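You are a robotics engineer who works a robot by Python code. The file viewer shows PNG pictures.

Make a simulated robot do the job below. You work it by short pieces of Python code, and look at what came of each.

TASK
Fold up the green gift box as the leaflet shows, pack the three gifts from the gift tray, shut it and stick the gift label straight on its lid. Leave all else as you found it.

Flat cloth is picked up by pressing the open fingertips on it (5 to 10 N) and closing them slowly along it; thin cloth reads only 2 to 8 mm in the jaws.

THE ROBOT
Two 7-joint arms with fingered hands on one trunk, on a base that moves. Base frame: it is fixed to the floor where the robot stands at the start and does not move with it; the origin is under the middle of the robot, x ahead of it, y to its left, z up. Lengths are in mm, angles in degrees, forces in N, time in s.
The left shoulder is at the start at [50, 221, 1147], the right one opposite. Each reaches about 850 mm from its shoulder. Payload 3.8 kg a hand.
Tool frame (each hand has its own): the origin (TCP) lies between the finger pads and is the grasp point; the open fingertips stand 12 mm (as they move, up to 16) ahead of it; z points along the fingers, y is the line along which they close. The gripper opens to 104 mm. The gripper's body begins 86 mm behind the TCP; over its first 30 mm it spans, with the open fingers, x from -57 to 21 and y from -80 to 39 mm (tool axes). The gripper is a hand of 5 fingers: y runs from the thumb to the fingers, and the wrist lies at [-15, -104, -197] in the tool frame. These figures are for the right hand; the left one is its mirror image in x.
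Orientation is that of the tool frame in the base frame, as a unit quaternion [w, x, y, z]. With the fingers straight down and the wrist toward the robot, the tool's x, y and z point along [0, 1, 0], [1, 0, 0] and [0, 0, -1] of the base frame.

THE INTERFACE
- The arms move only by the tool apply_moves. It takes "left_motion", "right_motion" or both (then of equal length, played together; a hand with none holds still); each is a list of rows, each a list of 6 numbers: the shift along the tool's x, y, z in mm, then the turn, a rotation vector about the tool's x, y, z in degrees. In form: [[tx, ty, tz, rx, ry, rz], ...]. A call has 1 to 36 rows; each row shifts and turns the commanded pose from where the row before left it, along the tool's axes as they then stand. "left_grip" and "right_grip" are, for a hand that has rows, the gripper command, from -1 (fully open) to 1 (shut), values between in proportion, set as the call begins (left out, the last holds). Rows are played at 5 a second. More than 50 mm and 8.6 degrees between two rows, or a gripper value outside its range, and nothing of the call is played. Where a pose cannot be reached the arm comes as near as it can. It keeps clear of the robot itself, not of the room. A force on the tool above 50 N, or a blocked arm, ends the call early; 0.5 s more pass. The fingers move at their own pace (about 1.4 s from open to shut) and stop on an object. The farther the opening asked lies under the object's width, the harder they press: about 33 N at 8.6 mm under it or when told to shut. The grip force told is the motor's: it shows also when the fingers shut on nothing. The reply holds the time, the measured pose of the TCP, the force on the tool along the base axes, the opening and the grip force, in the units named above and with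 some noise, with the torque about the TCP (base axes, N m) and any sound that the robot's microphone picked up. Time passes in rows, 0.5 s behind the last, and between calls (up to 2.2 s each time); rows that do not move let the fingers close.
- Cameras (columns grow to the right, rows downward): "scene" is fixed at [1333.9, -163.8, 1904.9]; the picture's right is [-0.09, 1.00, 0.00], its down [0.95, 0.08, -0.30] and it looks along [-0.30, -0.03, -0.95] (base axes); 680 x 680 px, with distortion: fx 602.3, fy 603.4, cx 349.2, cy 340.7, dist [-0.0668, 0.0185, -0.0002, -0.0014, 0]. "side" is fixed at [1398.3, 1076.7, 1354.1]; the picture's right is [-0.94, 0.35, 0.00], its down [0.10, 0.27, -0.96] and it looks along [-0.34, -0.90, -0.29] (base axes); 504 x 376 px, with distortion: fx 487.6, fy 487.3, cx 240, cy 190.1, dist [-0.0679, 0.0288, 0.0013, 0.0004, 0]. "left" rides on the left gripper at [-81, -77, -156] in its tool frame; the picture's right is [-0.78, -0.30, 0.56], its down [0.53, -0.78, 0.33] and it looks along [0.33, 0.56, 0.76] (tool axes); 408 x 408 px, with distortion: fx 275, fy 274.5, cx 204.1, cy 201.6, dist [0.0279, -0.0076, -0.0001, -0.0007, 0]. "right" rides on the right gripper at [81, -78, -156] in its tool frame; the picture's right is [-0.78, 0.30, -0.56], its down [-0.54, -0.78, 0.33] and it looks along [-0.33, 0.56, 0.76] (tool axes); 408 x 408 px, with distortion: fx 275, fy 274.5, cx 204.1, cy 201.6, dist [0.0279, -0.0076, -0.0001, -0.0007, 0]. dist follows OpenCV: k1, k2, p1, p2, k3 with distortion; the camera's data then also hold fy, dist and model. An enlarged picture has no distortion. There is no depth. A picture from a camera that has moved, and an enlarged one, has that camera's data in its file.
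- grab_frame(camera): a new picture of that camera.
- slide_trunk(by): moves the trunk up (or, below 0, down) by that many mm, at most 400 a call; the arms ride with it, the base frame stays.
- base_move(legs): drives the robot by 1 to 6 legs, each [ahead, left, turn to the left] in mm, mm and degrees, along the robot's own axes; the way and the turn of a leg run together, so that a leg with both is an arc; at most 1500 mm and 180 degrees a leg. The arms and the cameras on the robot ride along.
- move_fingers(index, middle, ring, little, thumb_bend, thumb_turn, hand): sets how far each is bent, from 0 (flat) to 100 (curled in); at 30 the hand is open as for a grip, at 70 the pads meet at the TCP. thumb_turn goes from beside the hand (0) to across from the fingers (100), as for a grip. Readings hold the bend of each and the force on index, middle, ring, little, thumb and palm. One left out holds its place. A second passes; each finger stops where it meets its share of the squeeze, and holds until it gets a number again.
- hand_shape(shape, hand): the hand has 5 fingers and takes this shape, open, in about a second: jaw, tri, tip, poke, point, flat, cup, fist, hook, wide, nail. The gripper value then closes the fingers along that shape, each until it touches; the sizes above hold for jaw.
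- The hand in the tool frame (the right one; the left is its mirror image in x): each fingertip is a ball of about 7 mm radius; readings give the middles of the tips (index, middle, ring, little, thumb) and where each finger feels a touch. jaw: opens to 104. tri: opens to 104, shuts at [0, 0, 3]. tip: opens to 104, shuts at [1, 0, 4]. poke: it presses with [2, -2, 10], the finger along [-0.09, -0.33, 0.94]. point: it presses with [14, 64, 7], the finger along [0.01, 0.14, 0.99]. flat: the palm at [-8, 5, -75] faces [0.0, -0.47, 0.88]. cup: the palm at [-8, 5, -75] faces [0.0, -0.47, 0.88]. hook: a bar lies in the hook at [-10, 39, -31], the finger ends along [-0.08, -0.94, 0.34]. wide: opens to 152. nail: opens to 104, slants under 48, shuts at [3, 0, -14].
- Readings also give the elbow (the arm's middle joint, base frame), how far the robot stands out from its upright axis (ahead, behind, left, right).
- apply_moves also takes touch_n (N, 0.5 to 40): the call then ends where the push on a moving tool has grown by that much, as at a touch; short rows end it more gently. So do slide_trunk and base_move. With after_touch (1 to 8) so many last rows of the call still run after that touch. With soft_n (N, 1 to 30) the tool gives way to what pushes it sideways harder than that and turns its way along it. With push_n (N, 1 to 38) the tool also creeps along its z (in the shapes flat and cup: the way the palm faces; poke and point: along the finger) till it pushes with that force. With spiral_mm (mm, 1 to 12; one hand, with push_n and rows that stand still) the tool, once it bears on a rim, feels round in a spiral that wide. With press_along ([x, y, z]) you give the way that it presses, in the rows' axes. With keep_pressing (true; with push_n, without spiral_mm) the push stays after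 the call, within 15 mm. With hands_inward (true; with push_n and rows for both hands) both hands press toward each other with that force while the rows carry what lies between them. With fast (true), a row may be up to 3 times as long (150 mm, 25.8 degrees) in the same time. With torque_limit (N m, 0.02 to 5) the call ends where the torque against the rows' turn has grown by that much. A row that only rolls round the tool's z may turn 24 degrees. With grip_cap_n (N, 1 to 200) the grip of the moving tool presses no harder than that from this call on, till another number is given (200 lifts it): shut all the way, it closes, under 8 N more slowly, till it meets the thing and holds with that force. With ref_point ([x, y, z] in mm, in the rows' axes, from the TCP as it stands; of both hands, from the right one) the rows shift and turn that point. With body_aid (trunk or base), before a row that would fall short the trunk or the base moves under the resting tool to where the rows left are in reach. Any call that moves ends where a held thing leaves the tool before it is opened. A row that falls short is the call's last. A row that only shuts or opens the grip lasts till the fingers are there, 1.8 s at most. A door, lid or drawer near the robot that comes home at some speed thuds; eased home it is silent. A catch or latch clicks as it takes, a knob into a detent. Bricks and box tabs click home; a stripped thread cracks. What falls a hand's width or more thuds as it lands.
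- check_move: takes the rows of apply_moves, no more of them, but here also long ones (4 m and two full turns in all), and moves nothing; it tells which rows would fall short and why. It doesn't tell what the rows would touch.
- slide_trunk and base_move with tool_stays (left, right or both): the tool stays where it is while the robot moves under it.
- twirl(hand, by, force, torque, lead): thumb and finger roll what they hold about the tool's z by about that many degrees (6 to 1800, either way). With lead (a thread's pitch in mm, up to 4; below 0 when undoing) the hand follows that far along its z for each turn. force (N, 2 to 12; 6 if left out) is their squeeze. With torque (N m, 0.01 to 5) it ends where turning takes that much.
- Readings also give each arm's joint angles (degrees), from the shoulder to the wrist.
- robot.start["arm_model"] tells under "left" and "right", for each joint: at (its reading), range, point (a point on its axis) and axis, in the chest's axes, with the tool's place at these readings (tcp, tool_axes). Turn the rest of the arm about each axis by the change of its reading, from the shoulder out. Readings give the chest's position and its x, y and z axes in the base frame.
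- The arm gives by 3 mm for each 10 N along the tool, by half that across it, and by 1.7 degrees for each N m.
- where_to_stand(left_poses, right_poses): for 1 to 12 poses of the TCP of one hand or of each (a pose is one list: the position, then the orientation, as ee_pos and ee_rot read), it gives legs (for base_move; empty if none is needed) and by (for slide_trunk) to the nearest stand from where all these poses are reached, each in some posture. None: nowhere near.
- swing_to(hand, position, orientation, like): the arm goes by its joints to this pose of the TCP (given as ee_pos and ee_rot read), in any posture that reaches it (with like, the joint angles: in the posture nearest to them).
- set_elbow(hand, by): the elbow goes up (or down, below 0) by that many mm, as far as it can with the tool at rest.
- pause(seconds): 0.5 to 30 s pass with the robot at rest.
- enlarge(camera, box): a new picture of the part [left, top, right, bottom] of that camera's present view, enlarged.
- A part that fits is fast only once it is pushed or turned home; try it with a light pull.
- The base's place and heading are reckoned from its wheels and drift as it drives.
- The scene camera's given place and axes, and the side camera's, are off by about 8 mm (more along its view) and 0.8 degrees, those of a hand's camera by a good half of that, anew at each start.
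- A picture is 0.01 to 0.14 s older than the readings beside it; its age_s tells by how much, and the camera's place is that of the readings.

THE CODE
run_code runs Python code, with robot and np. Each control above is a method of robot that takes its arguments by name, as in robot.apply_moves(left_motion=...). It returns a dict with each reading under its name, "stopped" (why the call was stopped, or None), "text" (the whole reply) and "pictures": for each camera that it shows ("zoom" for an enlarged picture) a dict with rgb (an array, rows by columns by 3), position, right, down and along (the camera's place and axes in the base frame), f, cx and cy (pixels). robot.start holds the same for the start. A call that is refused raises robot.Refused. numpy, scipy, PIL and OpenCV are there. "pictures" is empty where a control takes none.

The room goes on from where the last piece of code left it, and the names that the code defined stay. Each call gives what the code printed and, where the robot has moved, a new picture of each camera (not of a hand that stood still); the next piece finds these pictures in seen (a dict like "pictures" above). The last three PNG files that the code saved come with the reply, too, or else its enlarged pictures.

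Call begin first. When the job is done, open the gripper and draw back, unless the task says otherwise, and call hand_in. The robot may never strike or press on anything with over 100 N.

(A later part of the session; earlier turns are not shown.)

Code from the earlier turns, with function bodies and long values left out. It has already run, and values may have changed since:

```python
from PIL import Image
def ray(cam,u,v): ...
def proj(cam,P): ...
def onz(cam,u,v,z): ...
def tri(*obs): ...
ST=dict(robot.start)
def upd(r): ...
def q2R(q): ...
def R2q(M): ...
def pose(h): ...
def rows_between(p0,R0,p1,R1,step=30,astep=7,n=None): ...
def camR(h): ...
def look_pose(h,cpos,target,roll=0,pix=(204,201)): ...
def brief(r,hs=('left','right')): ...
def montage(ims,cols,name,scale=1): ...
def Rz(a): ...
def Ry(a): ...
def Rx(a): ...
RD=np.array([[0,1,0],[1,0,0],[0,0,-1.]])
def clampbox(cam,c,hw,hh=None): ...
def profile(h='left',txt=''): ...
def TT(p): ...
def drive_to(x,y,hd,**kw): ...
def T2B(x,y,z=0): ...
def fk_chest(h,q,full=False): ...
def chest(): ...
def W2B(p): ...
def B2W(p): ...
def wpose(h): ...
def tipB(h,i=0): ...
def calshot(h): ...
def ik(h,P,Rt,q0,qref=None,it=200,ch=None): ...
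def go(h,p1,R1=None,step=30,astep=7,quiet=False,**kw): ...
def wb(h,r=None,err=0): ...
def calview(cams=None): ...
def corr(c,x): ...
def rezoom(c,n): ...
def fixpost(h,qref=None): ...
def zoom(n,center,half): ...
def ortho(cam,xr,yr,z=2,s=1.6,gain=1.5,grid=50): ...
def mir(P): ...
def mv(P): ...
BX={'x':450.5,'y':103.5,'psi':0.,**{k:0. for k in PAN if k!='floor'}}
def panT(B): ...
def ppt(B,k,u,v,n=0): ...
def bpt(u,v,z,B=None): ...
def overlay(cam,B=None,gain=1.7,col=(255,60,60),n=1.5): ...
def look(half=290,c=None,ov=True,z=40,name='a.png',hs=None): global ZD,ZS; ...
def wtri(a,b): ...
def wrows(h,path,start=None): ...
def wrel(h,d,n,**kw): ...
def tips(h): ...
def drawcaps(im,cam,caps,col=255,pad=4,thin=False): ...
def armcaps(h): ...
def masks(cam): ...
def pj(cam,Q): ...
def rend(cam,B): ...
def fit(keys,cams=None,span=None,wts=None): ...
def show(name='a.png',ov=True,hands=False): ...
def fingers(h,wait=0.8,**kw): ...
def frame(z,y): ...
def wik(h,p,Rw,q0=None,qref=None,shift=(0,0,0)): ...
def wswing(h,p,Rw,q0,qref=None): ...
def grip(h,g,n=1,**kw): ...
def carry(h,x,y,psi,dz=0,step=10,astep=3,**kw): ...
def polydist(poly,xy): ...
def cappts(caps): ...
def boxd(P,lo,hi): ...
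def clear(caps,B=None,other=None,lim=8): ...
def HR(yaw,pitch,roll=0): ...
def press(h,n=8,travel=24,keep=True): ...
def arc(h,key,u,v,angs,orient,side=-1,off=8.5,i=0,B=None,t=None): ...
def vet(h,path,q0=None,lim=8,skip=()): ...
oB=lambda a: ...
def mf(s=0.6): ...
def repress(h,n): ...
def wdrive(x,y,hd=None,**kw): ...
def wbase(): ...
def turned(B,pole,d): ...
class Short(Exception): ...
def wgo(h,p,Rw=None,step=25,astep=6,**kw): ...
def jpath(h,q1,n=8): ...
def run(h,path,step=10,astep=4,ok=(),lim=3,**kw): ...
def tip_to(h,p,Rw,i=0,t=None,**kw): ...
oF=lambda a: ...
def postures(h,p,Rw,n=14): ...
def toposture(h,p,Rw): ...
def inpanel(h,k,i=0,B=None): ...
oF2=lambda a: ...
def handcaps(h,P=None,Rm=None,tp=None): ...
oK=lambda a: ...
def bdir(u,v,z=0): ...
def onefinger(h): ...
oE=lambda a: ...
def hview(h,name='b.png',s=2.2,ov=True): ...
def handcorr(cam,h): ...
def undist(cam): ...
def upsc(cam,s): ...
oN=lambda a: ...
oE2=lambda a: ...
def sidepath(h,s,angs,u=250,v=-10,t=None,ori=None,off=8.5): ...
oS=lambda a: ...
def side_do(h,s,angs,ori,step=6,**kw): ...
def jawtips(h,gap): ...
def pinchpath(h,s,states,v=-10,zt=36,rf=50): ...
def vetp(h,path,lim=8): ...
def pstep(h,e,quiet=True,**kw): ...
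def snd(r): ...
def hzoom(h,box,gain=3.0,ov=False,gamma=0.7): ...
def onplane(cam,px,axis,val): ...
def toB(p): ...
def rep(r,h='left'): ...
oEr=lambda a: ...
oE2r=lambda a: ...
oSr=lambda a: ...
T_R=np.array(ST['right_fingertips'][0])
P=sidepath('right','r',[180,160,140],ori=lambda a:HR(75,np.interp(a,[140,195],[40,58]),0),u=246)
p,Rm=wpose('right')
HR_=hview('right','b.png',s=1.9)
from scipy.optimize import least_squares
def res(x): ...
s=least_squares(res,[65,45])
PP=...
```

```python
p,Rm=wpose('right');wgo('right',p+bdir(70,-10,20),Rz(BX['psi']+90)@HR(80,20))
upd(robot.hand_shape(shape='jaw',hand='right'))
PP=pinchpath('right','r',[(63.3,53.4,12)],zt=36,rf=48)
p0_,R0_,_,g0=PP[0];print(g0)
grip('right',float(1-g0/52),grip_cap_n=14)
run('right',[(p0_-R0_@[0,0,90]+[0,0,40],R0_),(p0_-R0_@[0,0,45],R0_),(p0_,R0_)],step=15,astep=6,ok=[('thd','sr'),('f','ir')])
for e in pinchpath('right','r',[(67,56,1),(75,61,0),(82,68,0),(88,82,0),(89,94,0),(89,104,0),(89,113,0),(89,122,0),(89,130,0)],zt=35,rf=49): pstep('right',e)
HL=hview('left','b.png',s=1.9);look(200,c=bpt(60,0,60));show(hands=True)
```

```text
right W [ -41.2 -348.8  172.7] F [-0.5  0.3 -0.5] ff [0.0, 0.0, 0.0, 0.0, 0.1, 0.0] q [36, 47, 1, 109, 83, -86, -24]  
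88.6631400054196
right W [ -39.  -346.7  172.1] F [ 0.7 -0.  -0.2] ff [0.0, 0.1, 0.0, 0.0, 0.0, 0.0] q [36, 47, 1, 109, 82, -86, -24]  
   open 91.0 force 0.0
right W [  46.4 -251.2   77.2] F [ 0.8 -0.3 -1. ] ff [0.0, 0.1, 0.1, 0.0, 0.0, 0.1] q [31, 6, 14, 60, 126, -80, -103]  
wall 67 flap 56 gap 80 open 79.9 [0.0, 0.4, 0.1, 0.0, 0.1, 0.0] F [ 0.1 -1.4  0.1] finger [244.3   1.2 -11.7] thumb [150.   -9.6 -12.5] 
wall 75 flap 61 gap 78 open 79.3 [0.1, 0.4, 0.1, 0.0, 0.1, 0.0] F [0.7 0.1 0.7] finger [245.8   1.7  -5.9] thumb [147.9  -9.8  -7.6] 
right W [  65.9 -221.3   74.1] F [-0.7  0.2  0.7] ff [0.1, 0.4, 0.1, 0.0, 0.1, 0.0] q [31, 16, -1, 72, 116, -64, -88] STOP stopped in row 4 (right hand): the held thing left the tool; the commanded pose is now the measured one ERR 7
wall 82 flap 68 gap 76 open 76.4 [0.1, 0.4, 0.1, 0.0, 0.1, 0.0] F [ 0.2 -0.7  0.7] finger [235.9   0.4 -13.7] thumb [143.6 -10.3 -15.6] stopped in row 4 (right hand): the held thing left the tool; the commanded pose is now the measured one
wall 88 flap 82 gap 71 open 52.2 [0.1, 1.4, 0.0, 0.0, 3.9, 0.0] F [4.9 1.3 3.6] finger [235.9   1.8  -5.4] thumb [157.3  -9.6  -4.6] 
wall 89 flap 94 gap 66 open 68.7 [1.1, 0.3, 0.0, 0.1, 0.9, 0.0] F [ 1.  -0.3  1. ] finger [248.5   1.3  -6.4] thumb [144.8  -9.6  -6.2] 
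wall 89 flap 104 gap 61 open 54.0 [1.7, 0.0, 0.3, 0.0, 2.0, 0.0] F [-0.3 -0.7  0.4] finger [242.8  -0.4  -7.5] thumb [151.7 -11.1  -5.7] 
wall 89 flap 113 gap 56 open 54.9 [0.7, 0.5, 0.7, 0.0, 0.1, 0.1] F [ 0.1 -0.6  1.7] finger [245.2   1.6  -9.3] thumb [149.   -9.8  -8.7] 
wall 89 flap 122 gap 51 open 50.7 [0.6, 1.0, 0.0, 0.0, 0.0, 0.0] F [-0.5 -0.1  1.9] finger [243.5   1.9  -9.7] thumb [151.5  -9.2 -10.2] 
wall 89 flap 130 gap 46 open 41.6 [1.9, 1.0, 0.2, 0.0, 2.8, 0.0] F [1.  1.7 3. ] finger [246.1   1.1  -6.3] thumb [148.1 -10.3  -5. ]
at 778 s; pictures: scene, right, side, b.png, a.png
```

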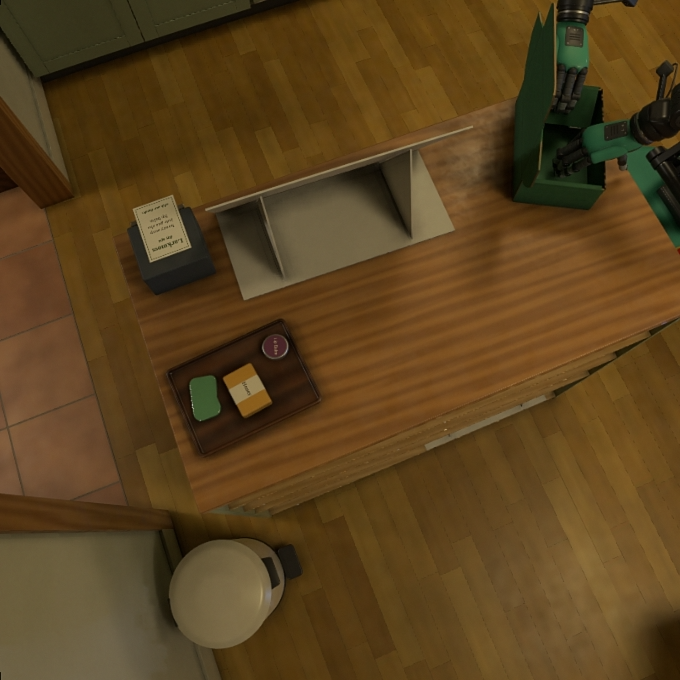

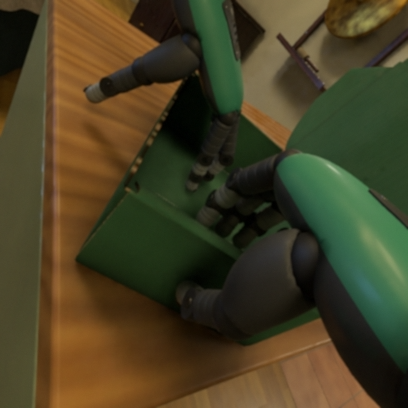

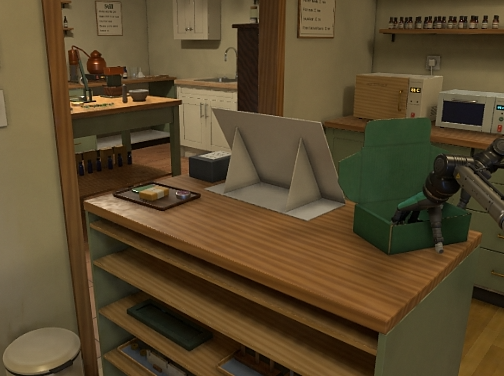

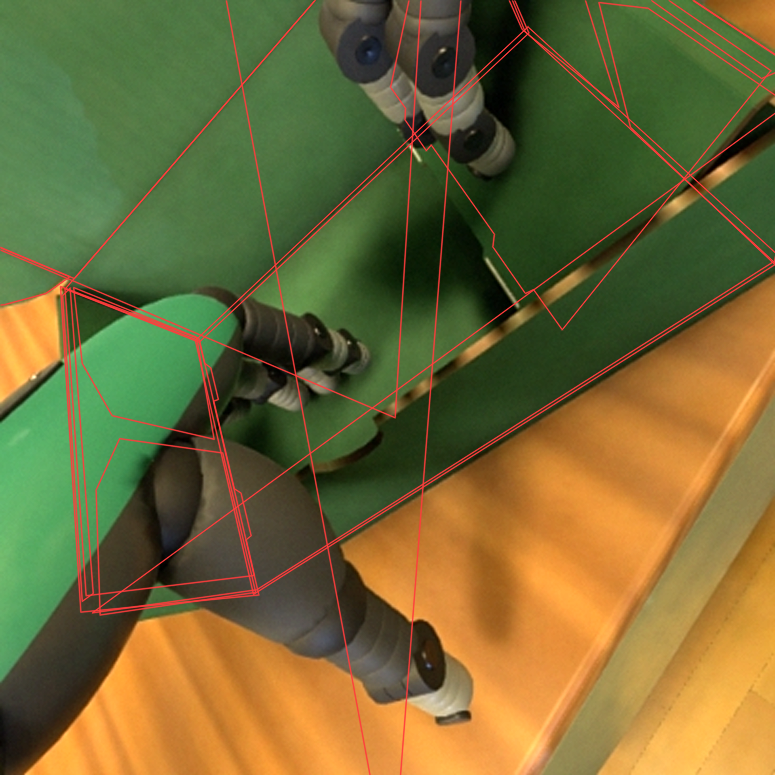

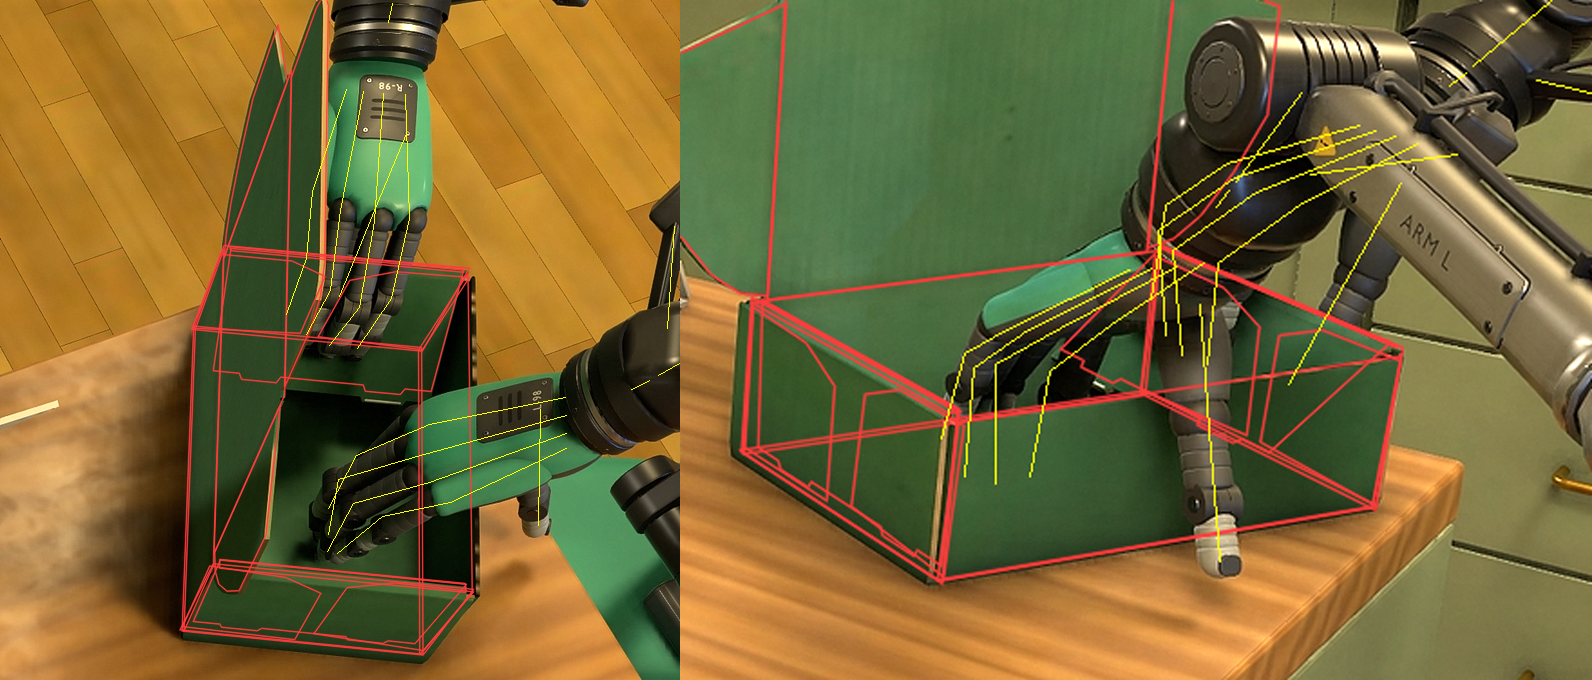

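```python
d=bdir(-4,0);BX['x']+=d[0];BX['y']+=d[1]
for f,zt,rf in ((138,34,50),(146,32,50),(153,30,50)):
    pstep('right',pinchpath('right','r',[(89.5,f,0)],zt=zt,rf=rf)[0])
r=upd(robot.pause(seconds=0.6));rep(r,'right')
p,Rm=wpose('right');print(toB(p),Rz(-BX['psi'])@Rm)
HL=hview('left','b.png',s=1.9,ov=False)
```

```text
wall 90 flap 138 gap 41 open 41.5 [1.4, 0.7, 0.1, 0.0, 2.6, 0.0] F [ 2.1 -0.2  4. ] finger [247.    0.2  -9.4] thumb [148.5 -10.1 -10.8] 
wall 90 flap 146 gap 36 open 34.6 [2.4, 0.5, 0.1, 0.1, 9.9, 0.1] F [ 5.5 -0.8  2.4] finger [242.1   1.9  -4. ] thumb [148.6  -9.6  -9.8] 
wall 90 flap 153 gap 31 open 32.3 [2.6, 0.3, 0.0, 0.0, 12.4, 0.0] F [ 9.2 -0.8  6.6] finger [242.3   2.   -8.7] thumb [147.9  -9.1  -8.3] 
open 33.7 [2.4, 0.2, 0.0, 0.0, 12.4, 0.0] F [ 9.2 -0.6  6.6] tips [[80.0, -15.0, 41.0], [79.0, 1.0, 41.0], [123.0, -10.0, 35.0]]
[101.1  -9.8  40.9] [[-0.  -1.  -0.2]
 [-1.   0.   0. ]
 [-0.   0.2 -1. ]]
at 781 s; pictures: scene, right, side, b.png
```

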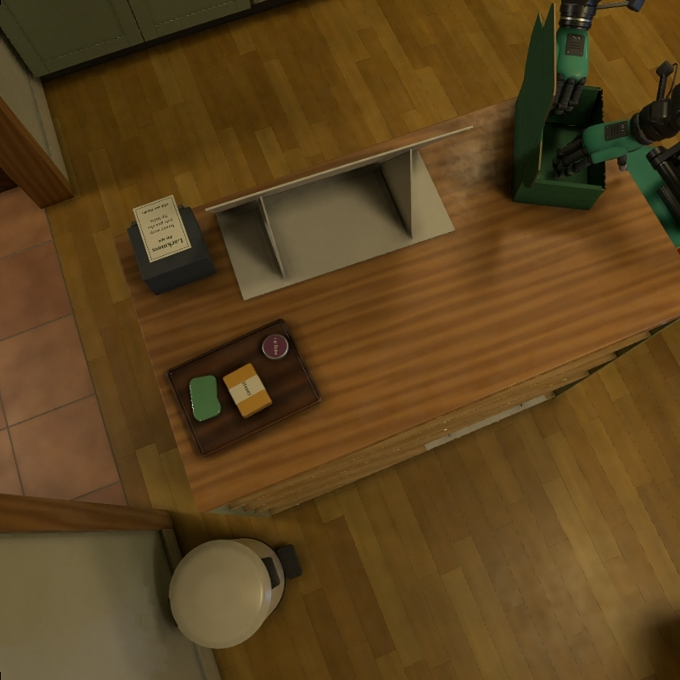

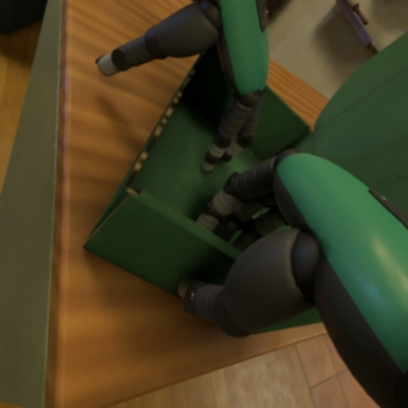

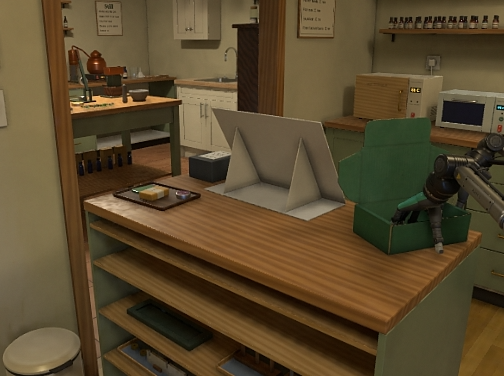

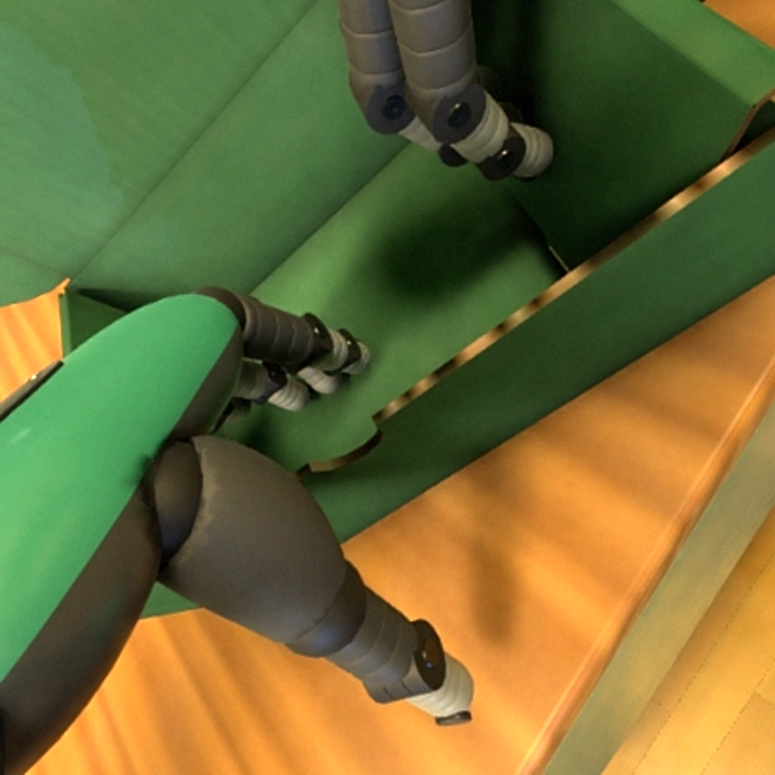

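```python
Rv=Rz(BX['psi']+180)@RD@Rx(0)
p,Rm=wpose('right')
Rv=frame(bdir(-0.05,0,-1),bdir(-1,0,0))
r=run('right',[(bpt(106.5,-10,38),Rv)],step=3,astep=2,ok='*',check=False,right_grip=1-25/52,grip_cap_n=14)
r=grip('right',1-22/52,3,soft_n=2);rep(r,'right')
r=grip('right',1-33/52,2,grip_cap_n=22);rep(r,'right')
r=wrel('right',bdir(-1,0,-20),8,touch_n=12);rep(r,'right')
HL=hview('left','b.png',s=1.9,ov=False)
```

```text
right W [  73.3 -208.1   35.8] F [-4.2 -7.   5.9] ff [3.2, 0.4, 0.1, 0.0, 11.1, 0.0] q [60, 26, -37, 72, 70, -75, -36]  
right W [  72.4 -210.    36.1] F [-2.3 -3.2  3.7] ff [5.0, 1.6, 0.2, 0.1, 11.9, 0.0] q [60, 26, -37, 73, 70, -75, -36]  
   open 25.7 force 13.8
open 25.7 [5.0, 1.6, 0.2, 0.1, 11.9, 0.0] F [4.7 1.3 3.6] tips [[89.0, -16.0, 34.0], [88.0, 1.0, 34.0], [123.0, -10.0, 34.0]]
right W [  71.  -210.5   38.6] F [1.4 0.9 1. ] ff [1.1, 0.7, 0.0, 0.0, 0.0, 0.1] q [60, 26, -37, 73, 70, -75, -36]  
   open 34.6 force 0.1
open 34.6 [1.1, 0.7, 0.0, 0.0, 0.0, 0.1] F [-0.4  0.1  1. ] tips [[86.0, -16.0, 37.0], [86.0, 0.0, 37.0], [128.0, -11.0, 36.0]]
right W [  72.9 -208.8   19.1] F [2.9 1.4 2.9] ff [1.9, 1.1, 0.3, 0.1, 0.2, 0.0] q [59, 26, -37, 72, 70, -73, -38]  
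open 32.7 [1.9, 1.1, 0.3, 0.1, 0.2, 0.0] F [-2.6  1.9  2.9] tips [[83.0, -16.0, 17.0], [82.0, 1.0, 17.0], [125.0, -10.0, 17.0]]
at 789 s; pictures: scene, right, left, side, b.png
```

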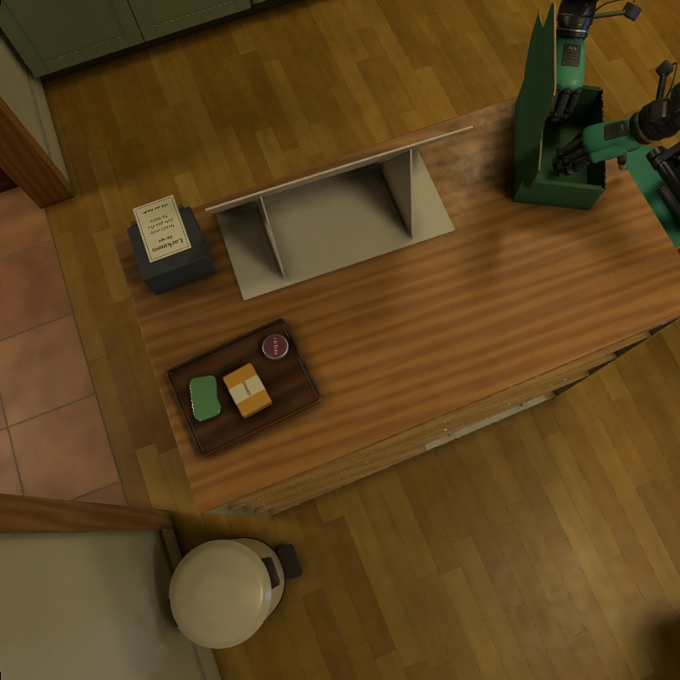

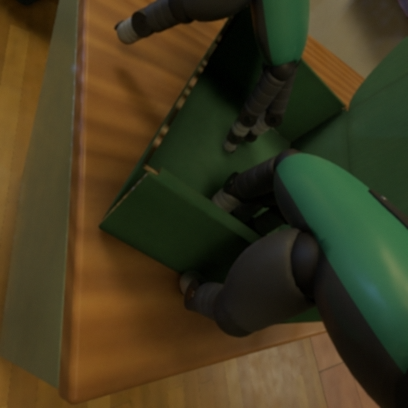

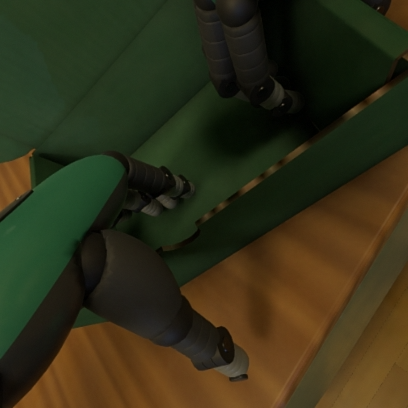

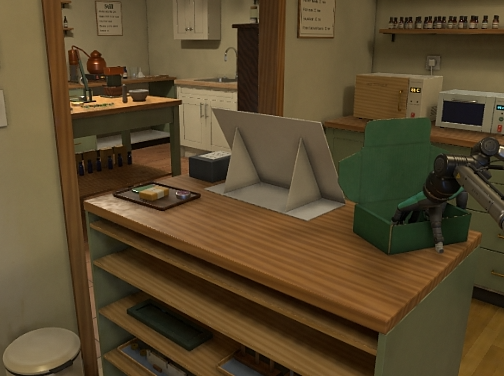

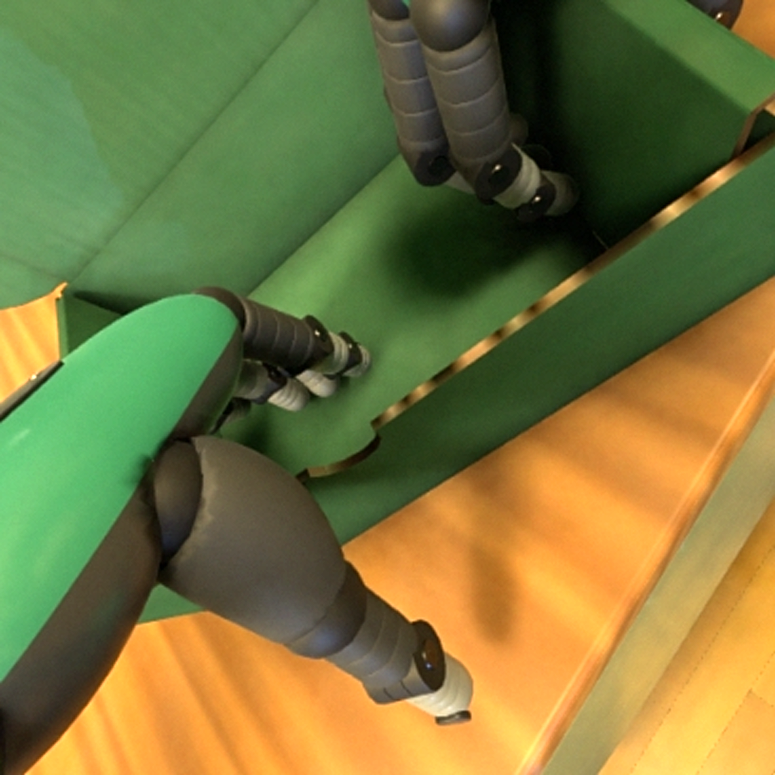

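```python
r=grip('right',1-22/52,3,grip_cap_n=22,soft_n=3);rep(r,'right')
r=grip('right',1-14/52,4,grip_cap_n=22,soft_n=3);rep(r,'right')
r=grip('right',1-8/52,5,grip_cap_n=33,soft_n=4);rep(r,'right')
a,cam2=hzoom('left',[270,70,358,158],gain=7)
if r['right_opening']<16:
    r=grip('right',1-4/52,4,grip_cap_n=28,soft_n=3);rep(r,'right')
    b,cam2=hzoom('left',[270,70,358,158],gain=7)
    r=grip('right',1-26/52,4);rep(r,'right')
    c,cam2=hzoom('left',[270,70,358,158],gain=7)
    montage([a,b,c],3,'a.png',1.3)
```

```text
right W [  72.1 -209.    17.9] F [-1.1 -0.1  0.2] ff [5.6, 2.3, 1.3, 0.0, 9.7, 0.0] q [59, 26, -37, 72, 70, -73, -38]  
   open 22.9 force 7.2
open 22.9 [5.6, 2.3, 1.3, 0.0, 9.7, 0.0] F [ 1.4 -0.8  1.1] tips [[88.0, -16.0, 15.0], [87.0, -0.0, 17.0], [122.0, -11.0, 15.0]]
right W [  72.6 -209.8   17.6] F [-0.9 -1.7  0.4] ff [8.3, 4.1, 1.4, 0.0, 17.3, 0.0] q [59, 26, -37, 72, 70, -73, -38]  
   open 20.8 force 21.1
open 20.8 [8.3, 4.1, 1.4, 0.0, 17.3, 0.0] F [ 3.1 -0.6  0.5] tips [[91.0, -16.0, 15.0], [90.0, 2.0, 15.0], [122.0, -11.0, 15.0]]
right W [  72.2 -211.8   15.2] F [ 0.6 -2.8 -0.2] ff [7.2, 2.3, 1.1, 0.8, 13.7, 0.0] q [58, 26, -37, 72, 70, -73, -38]  
   !! heard: click, click
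   open 12.7 force 18.0
open 12.7 [7.2, 2.3, 1.1, 0.8, 13.7, 0.0] F [3.8 1.  0.1] tips [[97.0, -15.0, 13.0], [96.0, 1.0, 14.0], [115.0, -9.0, 14.0]]
   !! heard: click, click
right W [  72.9 -210.2   16.4] F [ 1.1 -1.6 -0.1] ff [10.9, 4.4, 2.4, 1.9, 20.6, 0.0] q [58, 26, -37, 72, 70, -73, -38]  
   open 9.8 force 22.9
open 9.8 [10.9, 4.4, 2.4, 1.9, 20.6, 0.0] F [ 1.7  1.1 -0. ] tips [[96.0, -17.0, 14.0], [97.0, 2.0, 15.0], [115.0, -9.0, 15.0]]
right W [  71.6 -210.1   17.5] F [-0.5  0.3 -0.8] ff [0.1, 0.1, 0.0, 0.0, 0.0, 0.0] q [58, 26, -37, 72, 70, -73, -38]  
   !! heard: click, click
   open 28.0 force 0.1
open 28.0 [0.1, 0.1, 0.0, 0.0, 0.0, 0.0] F [0.4 0.5 0.1] tips [[87.0, -17.0, 14.0], [87.0, 1.0, 13.0], [128.0, -11.0, 15.0]]
   !! heard: click, click
at 797 s; pictures: scene, right, side, a.png
```

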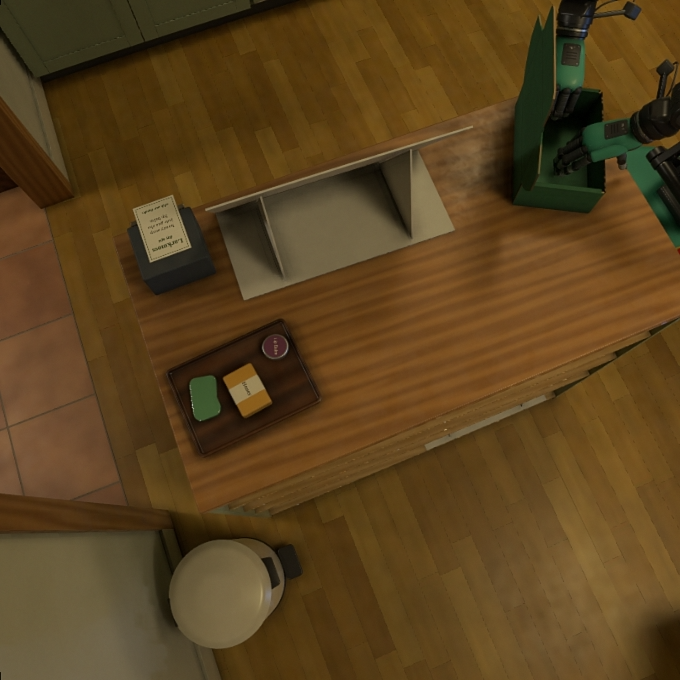

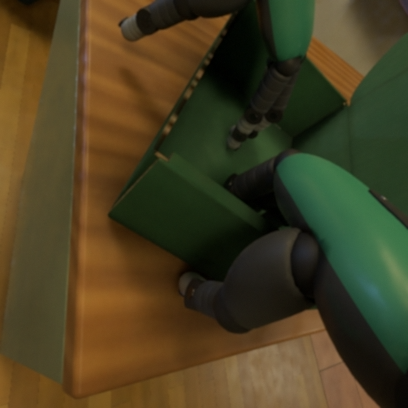

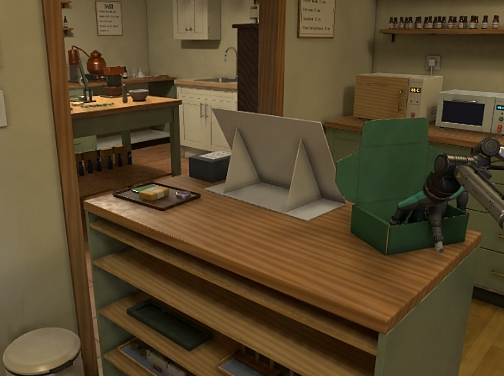

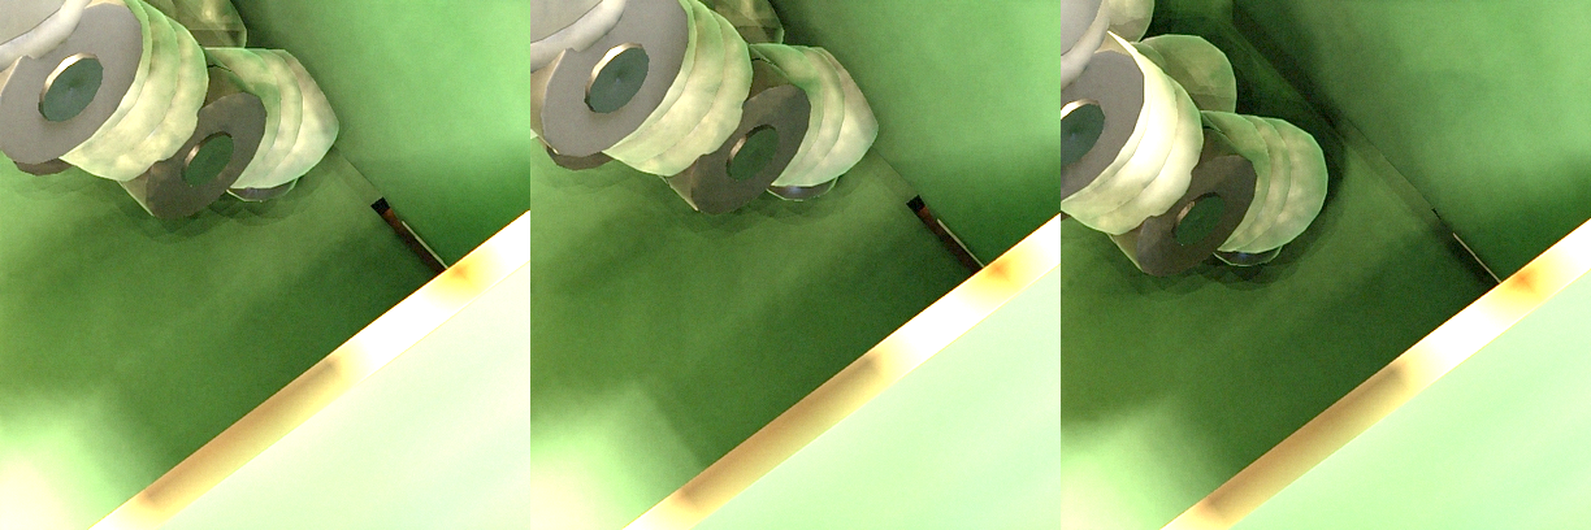

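```python
BX.update(sr=89.5,tr=92,ir=87,ebr=90,efr=90,ebl=90,efl=90)
d=bdir(-5,0);BX['x']+=d[0];BX['y']+=d[1]
wrel('left',[0,0,110],8)
p,Rm=wpose('left');wgo('left',[-60,120,170],HR(-35,35))
r=wrel('right',bdir(1,0,25),4)
look(220,c=bpt(0,0,60));fit(['x','y','psi']);show(hands=True)
a,_=hzoom('left',[150,0,408,258],gain=3);Image.fromarray(a).resize((816,816)).save('b.png')
```

```text
left W [ 82.9 -66.7 119.4] F [ 0.1 -0.2 -0.2] ff [0.0, 0.1, 0.0, 0.0, 0.0, 0.1] q [77, 12, -48, 69, 48, -85, 9]  
left W [-58.3 118.8 169.9] F [ 0.1 -0.6 -0.2] ff [0.1, 0.1, 0.0, 0.0, 0.0, 0.0] q [53, 52, -23, 115, 72, -90, 5]  
right W [  72.  -210.    42.5] F [ 0.3  1.1 -0.5] ff [0.1, 0.0, 0.1, 0.0, 0.0, 0.0] q [60, 27, -36, 74, 70, -76, -36]  
{'x': 135.8, 'y': -115.1, 'psi': -118.4}
at 803 s; pictures: scene, right, left, side, a.png, b.png
```

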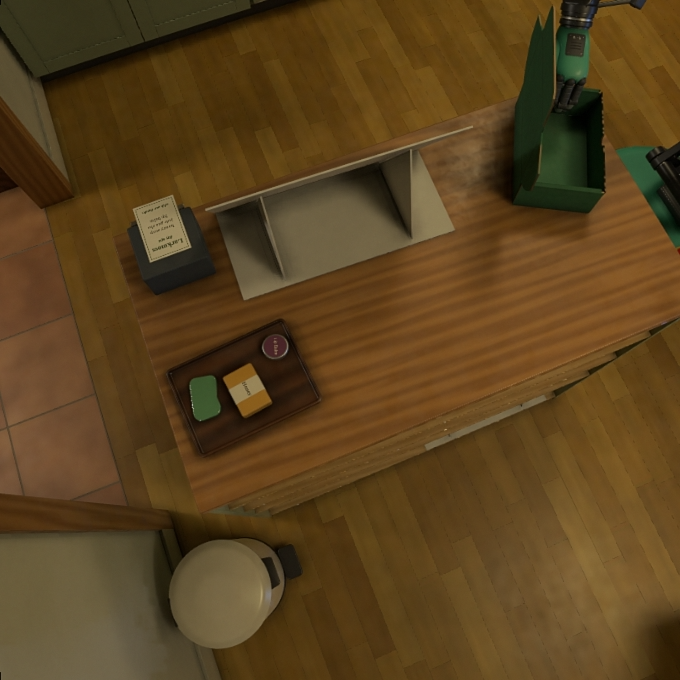

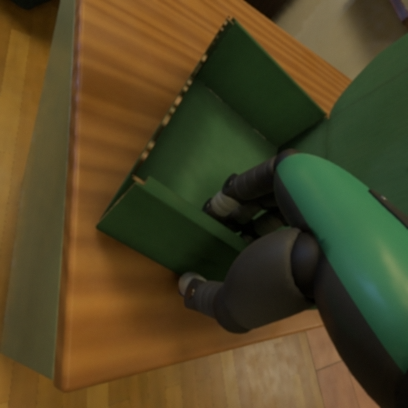

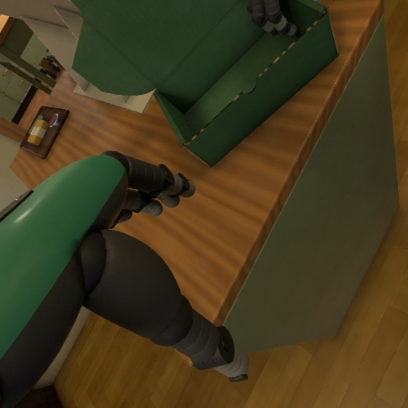

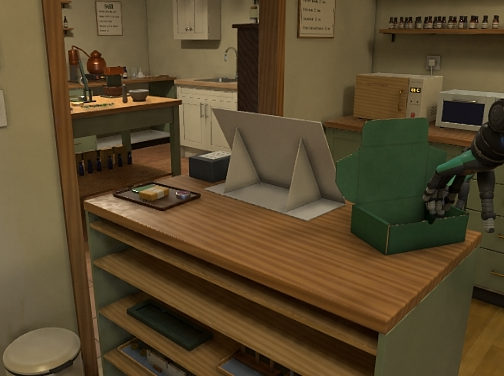

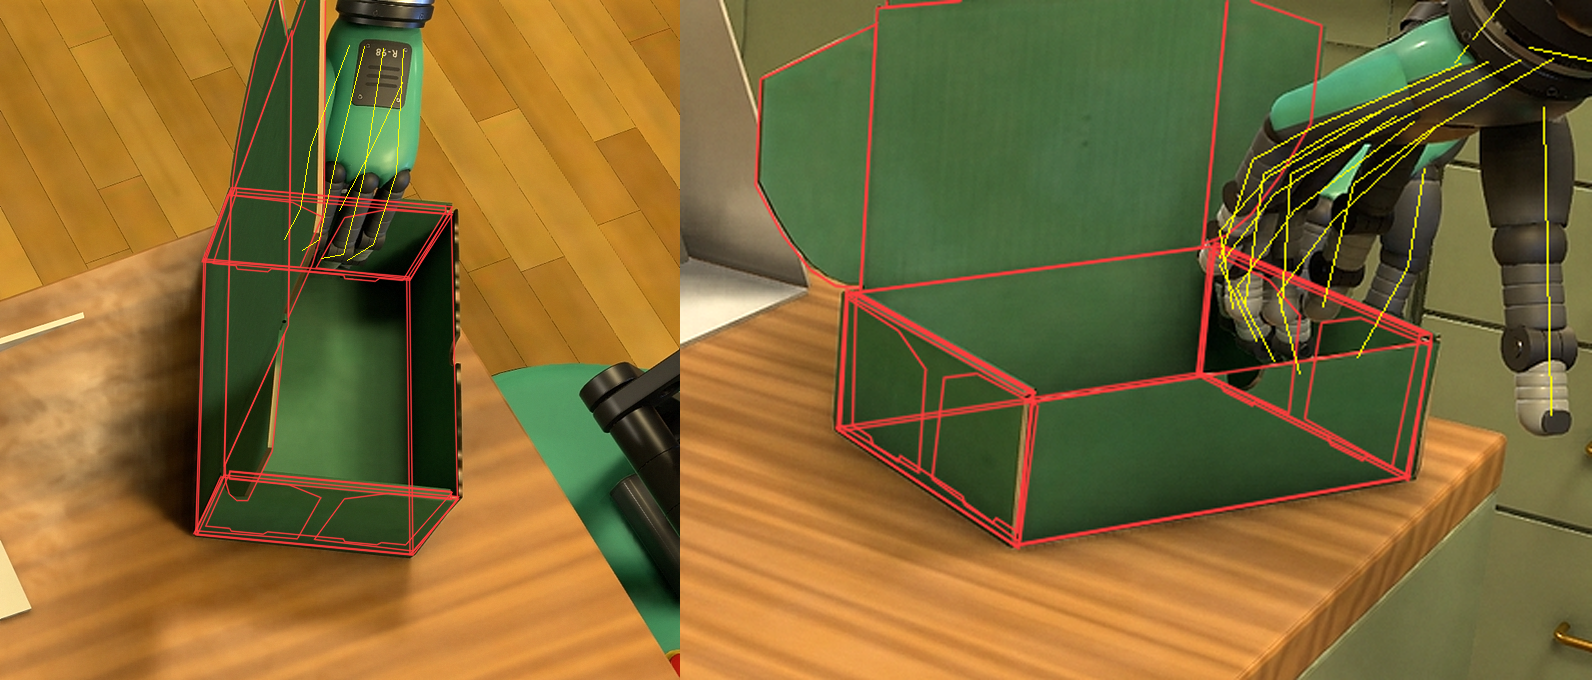

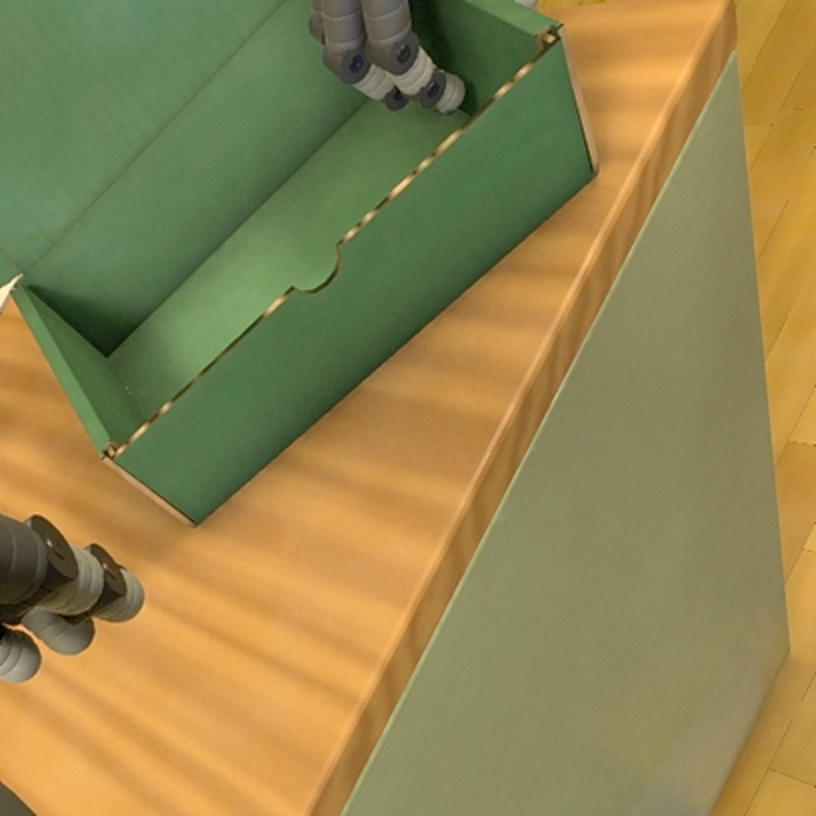

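```python
p,Rm=wpose('right');print(toB(p))
wgo('left',[-90,200,170],HR(-20,35))
Rv=frame([0,0,-1],bdir(-1,0,0))
run('right',[(bpt(111,-5,45),Rv)],step=3,astep=2,ok='*')
grip('right',1-14/52,1,grip_cap_n=16);grip('right',1,2,grip_cap_n=16)
carry('right',128,20,-90,ok='*')
grip('right',1-36/52,2)
wrel('right',[0,0,90],6)
look(260,c=bpt(0,0,90));fit(['x','y','psi']);show(hands=True)
```

```text
[113.9 -11.   42.5]
left W [-88.6 201.9 170.3] F [-0.2 -0.4  0.6] ff [0.0, 0.0, 0.0, 0.1, 0.0, 0.0] q [36, 69, -7, 120, 76, -83, 13]  
right W [  78.2 -212.2   45.5] F [ 0.2 -0.  -0.3] ff [0.0, 0.1, 0.1, 0.1, 0.0, 0.0] q [63, 25, -38, 70, 69, -78, -36]  
right W [  76.7 -212.4   46.1] F [ 0.1  0.2 -0.2] ff [2.4, 1.0, 1.5, 0.1, 4.9, 0.1] q [63, 25, -38, 70, 69, -78, -36]  
   open 14.0 force 7.8
right W [  76.7 -212.3   46.3] F [ 1.1  0.6 -0.5] ff [6.3, 3.2, 2.0, 0.4, 11.7, 0.0] q [63, 25, -38, 70, 69, -78, -36]  
   open 10.7 force 16.2
Traceback (most recent call last):
  File "code28", line 10, in carry
    r=wgo(h,np.array([x,y,dz])+Rd@(p-c),Rd@Rm,step=step,astep=astep,**kw)
  File "code46", line 17, in wgo
    def wgo(h,p,Rw=None,step=25,astep=6,**kw): return run(h,[(p,Rw)],step=step,astep=astep,**kw)
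                                                      ~~~^^^^^^^^^^^^^^^^^^^^^^^^^^^^^^^^^^^^^^^
  File "code48", line 17, in run
    return _run0(h,path,step=step,astep=astep,**kw)
  File "code46", line 10, in run
    if not tx.startswith('every'): raise Short(tx.split('\n')[0]+' of %d'%len(rows))
                                   ^^^^^^^^^^^^^^^^^^^^^^^^^^^^^^^^^^^^^^^^^^^^^^^^^
Short: right hand would fall short: row 11, 12, 13 (row 11: the arm is stretched; short by 10.0 mm and 2.0 degrees; the last pose is in reach with the trunk moved by -100.0 mm; with body_aid the robot looks for a place from which the rows are in reach) of 13
at 807 s; pictures: scene, right, left, side
```

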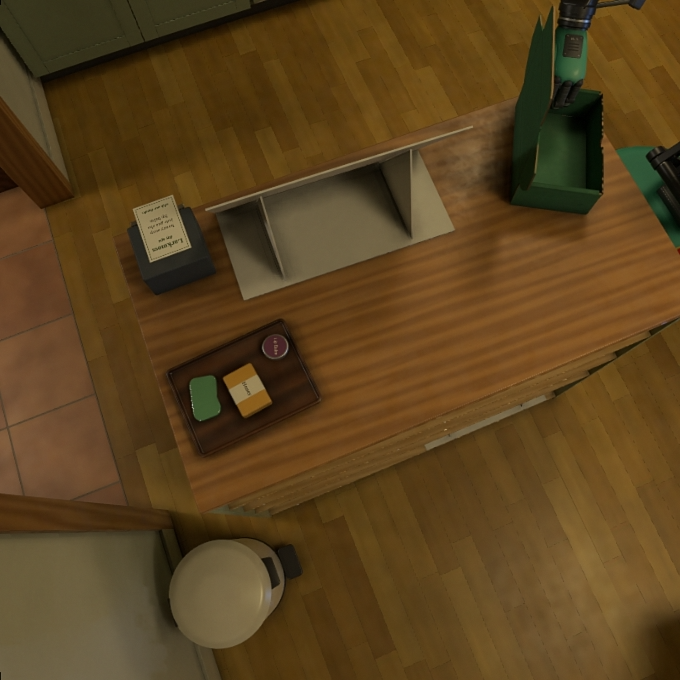

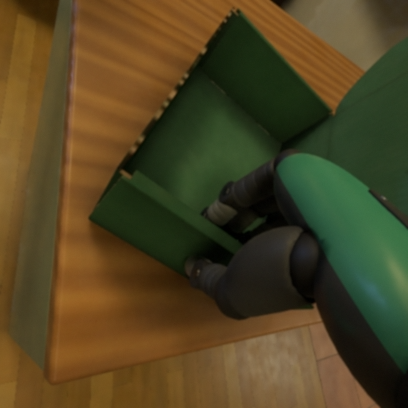

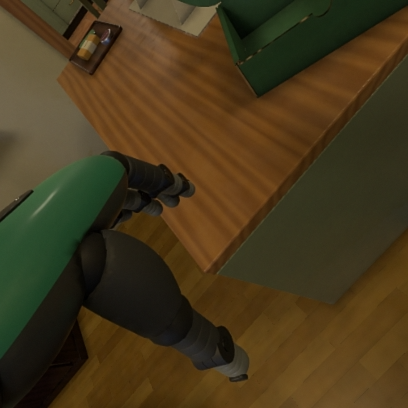

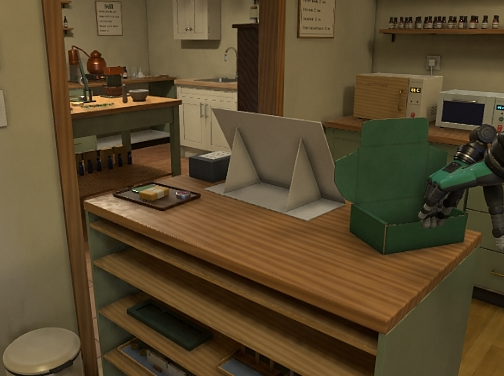

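```python
look(220,c=bpt(0,0,60));fit(['x','y','psi'])
carry('right',106,5,-90,ok='*')
grip('right',1-36/52,2)
p,Rm=wpose('right');wgo('right',p+[-8,0,62],step=10)
p,Rm=wpose('right');wgo('right',[-40,-190,170],HR(40,35))
look(260,c=bpt(0,0,90));fit(['x','y','psi','back','front']);show(hands=True)
```

```text
{'x': 138.8, 'y': -114.1, 'psi': -119.8}
Traceback (most recent call last):
  File "code28", line 10, in carry
    r=wgo(h,np.array([x,y,dz])+Rd@(p-c),Rd@Rm,step=step,astep=astep,**kw)
  File "code46", line 17, in wgo
    def wgo(h,p,Rw=None,step=25,astep=6,**kw): return run(h,[(p,Rw)],step=step,astep=astep,**kw)
                                                      ~~~^^^^^^^^^^^^^^^^^^^^^^^^^^^^^^^^^^^^^^^
  File "code48", line 17, in run
    return _run0(h,path,step=step,astep=astep,**kw)
  File "code46", line 10, in run
    if not tx.startswith('every'): raise Short(tx.split('\n')[0]+' of %d'%len(rows))
                                   ^^^^^^^^^^^^^^^^^^^^^^^^^^^^^^^^^^^^^^^^^^^^^^^^^
Short: right hand would fall short: row 11 (row 11: the arm is stretched; short by 6.0 mm and 2.0 degrees; the last pose is in reach with the trunk moved by -50.0 mm; with body_aid the robot looks for a place from which the rows are in reach) of 11
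at 807 s; pictures: scene, side, a.png
```

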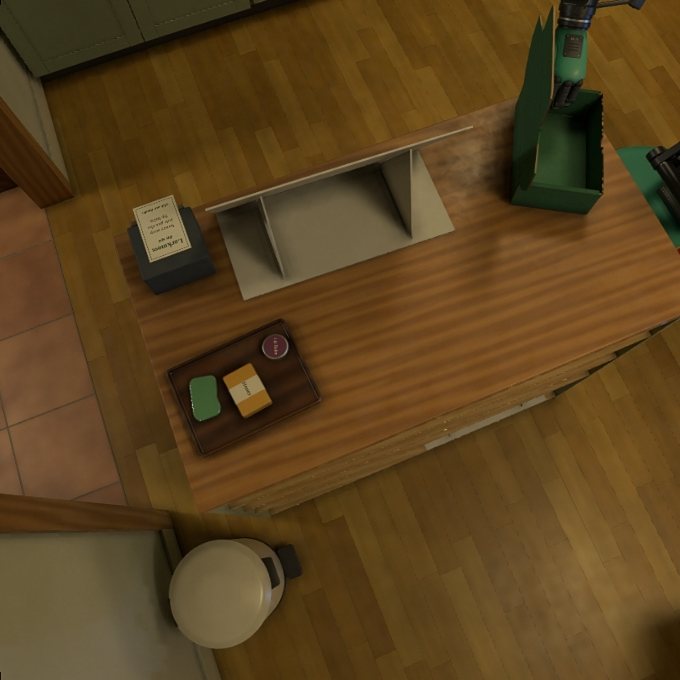

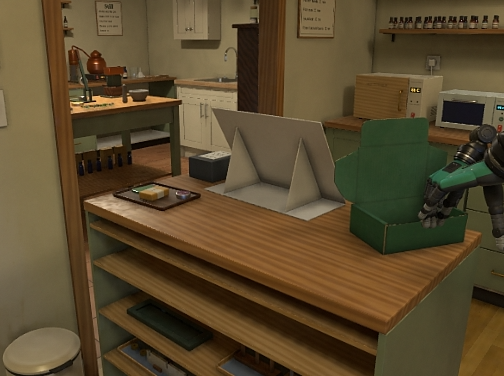

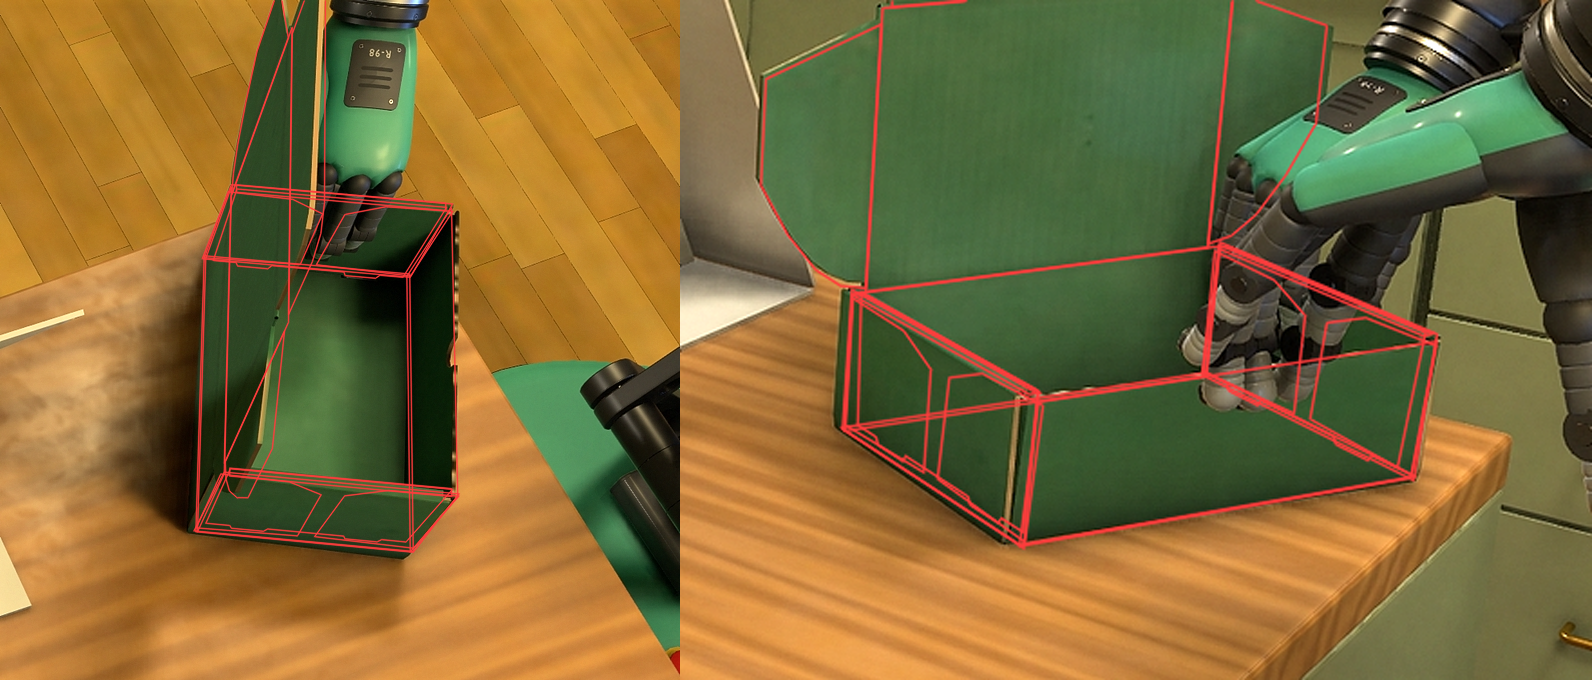

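```python
BX.update(x=140,y=-113,psi=-121)
carry('right',112,-85,-90,ok='*')
wdrive(wbase()[0],wbase()[1]+100);BX['y']+=100
grip('right',1-36/52,2)
p,Rm=wpose('right');wgo('right',p+[-8,0,62],step=10,ok='*')
p,Rm=wpose('right');wgo('right',[-50,-230,170],HR(40,35))
look(260,c=bpt(0,0,90));fit(['x','y','psi','back','front']);show(hands=True)
```

```text
Traceback (most recent call last):
  File "code28", line 10, in carry
    r=wgo(h,np.array([x,y,dz])+Rd@(p-c),Rd@Rm,step=step,astep=astep,**kw)
  File "code46", line 17, in wgo
    def wgo(h,p,Rw=None,step=25,astep=6,**kw): return run(h,[(p,Rw)],step=step,astep=astep,**kw)
                                                      ~~~^^^^^^^^^^^^^^^^^^^^^^^^^^^^^^^^^^^^^^^
  File "code48", line 17, in run
    return _run0(h,path,step=step,astep=astep,**kw)
  File "code46", line 10, in run
    if not tx.startswith('every'): raise Short(tx.split('\n')[0]+' of %d'%len(rows))
                                   ^^^^^^^^^^^^^^^^^^^^^^^^^^^^^^^^^^^^^^^^^^^^^^^^^
Short: right hand would fall short: row 11 (row 11: the arm is stretched; short by 3.0 mm and 2.0 degrees; the last pose is in reach with the trunk moved by -50.0 mm; with body_aid the robot looks for a place from which the rows are in reach) of 11
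at 807 s; pictures: scene, side
```

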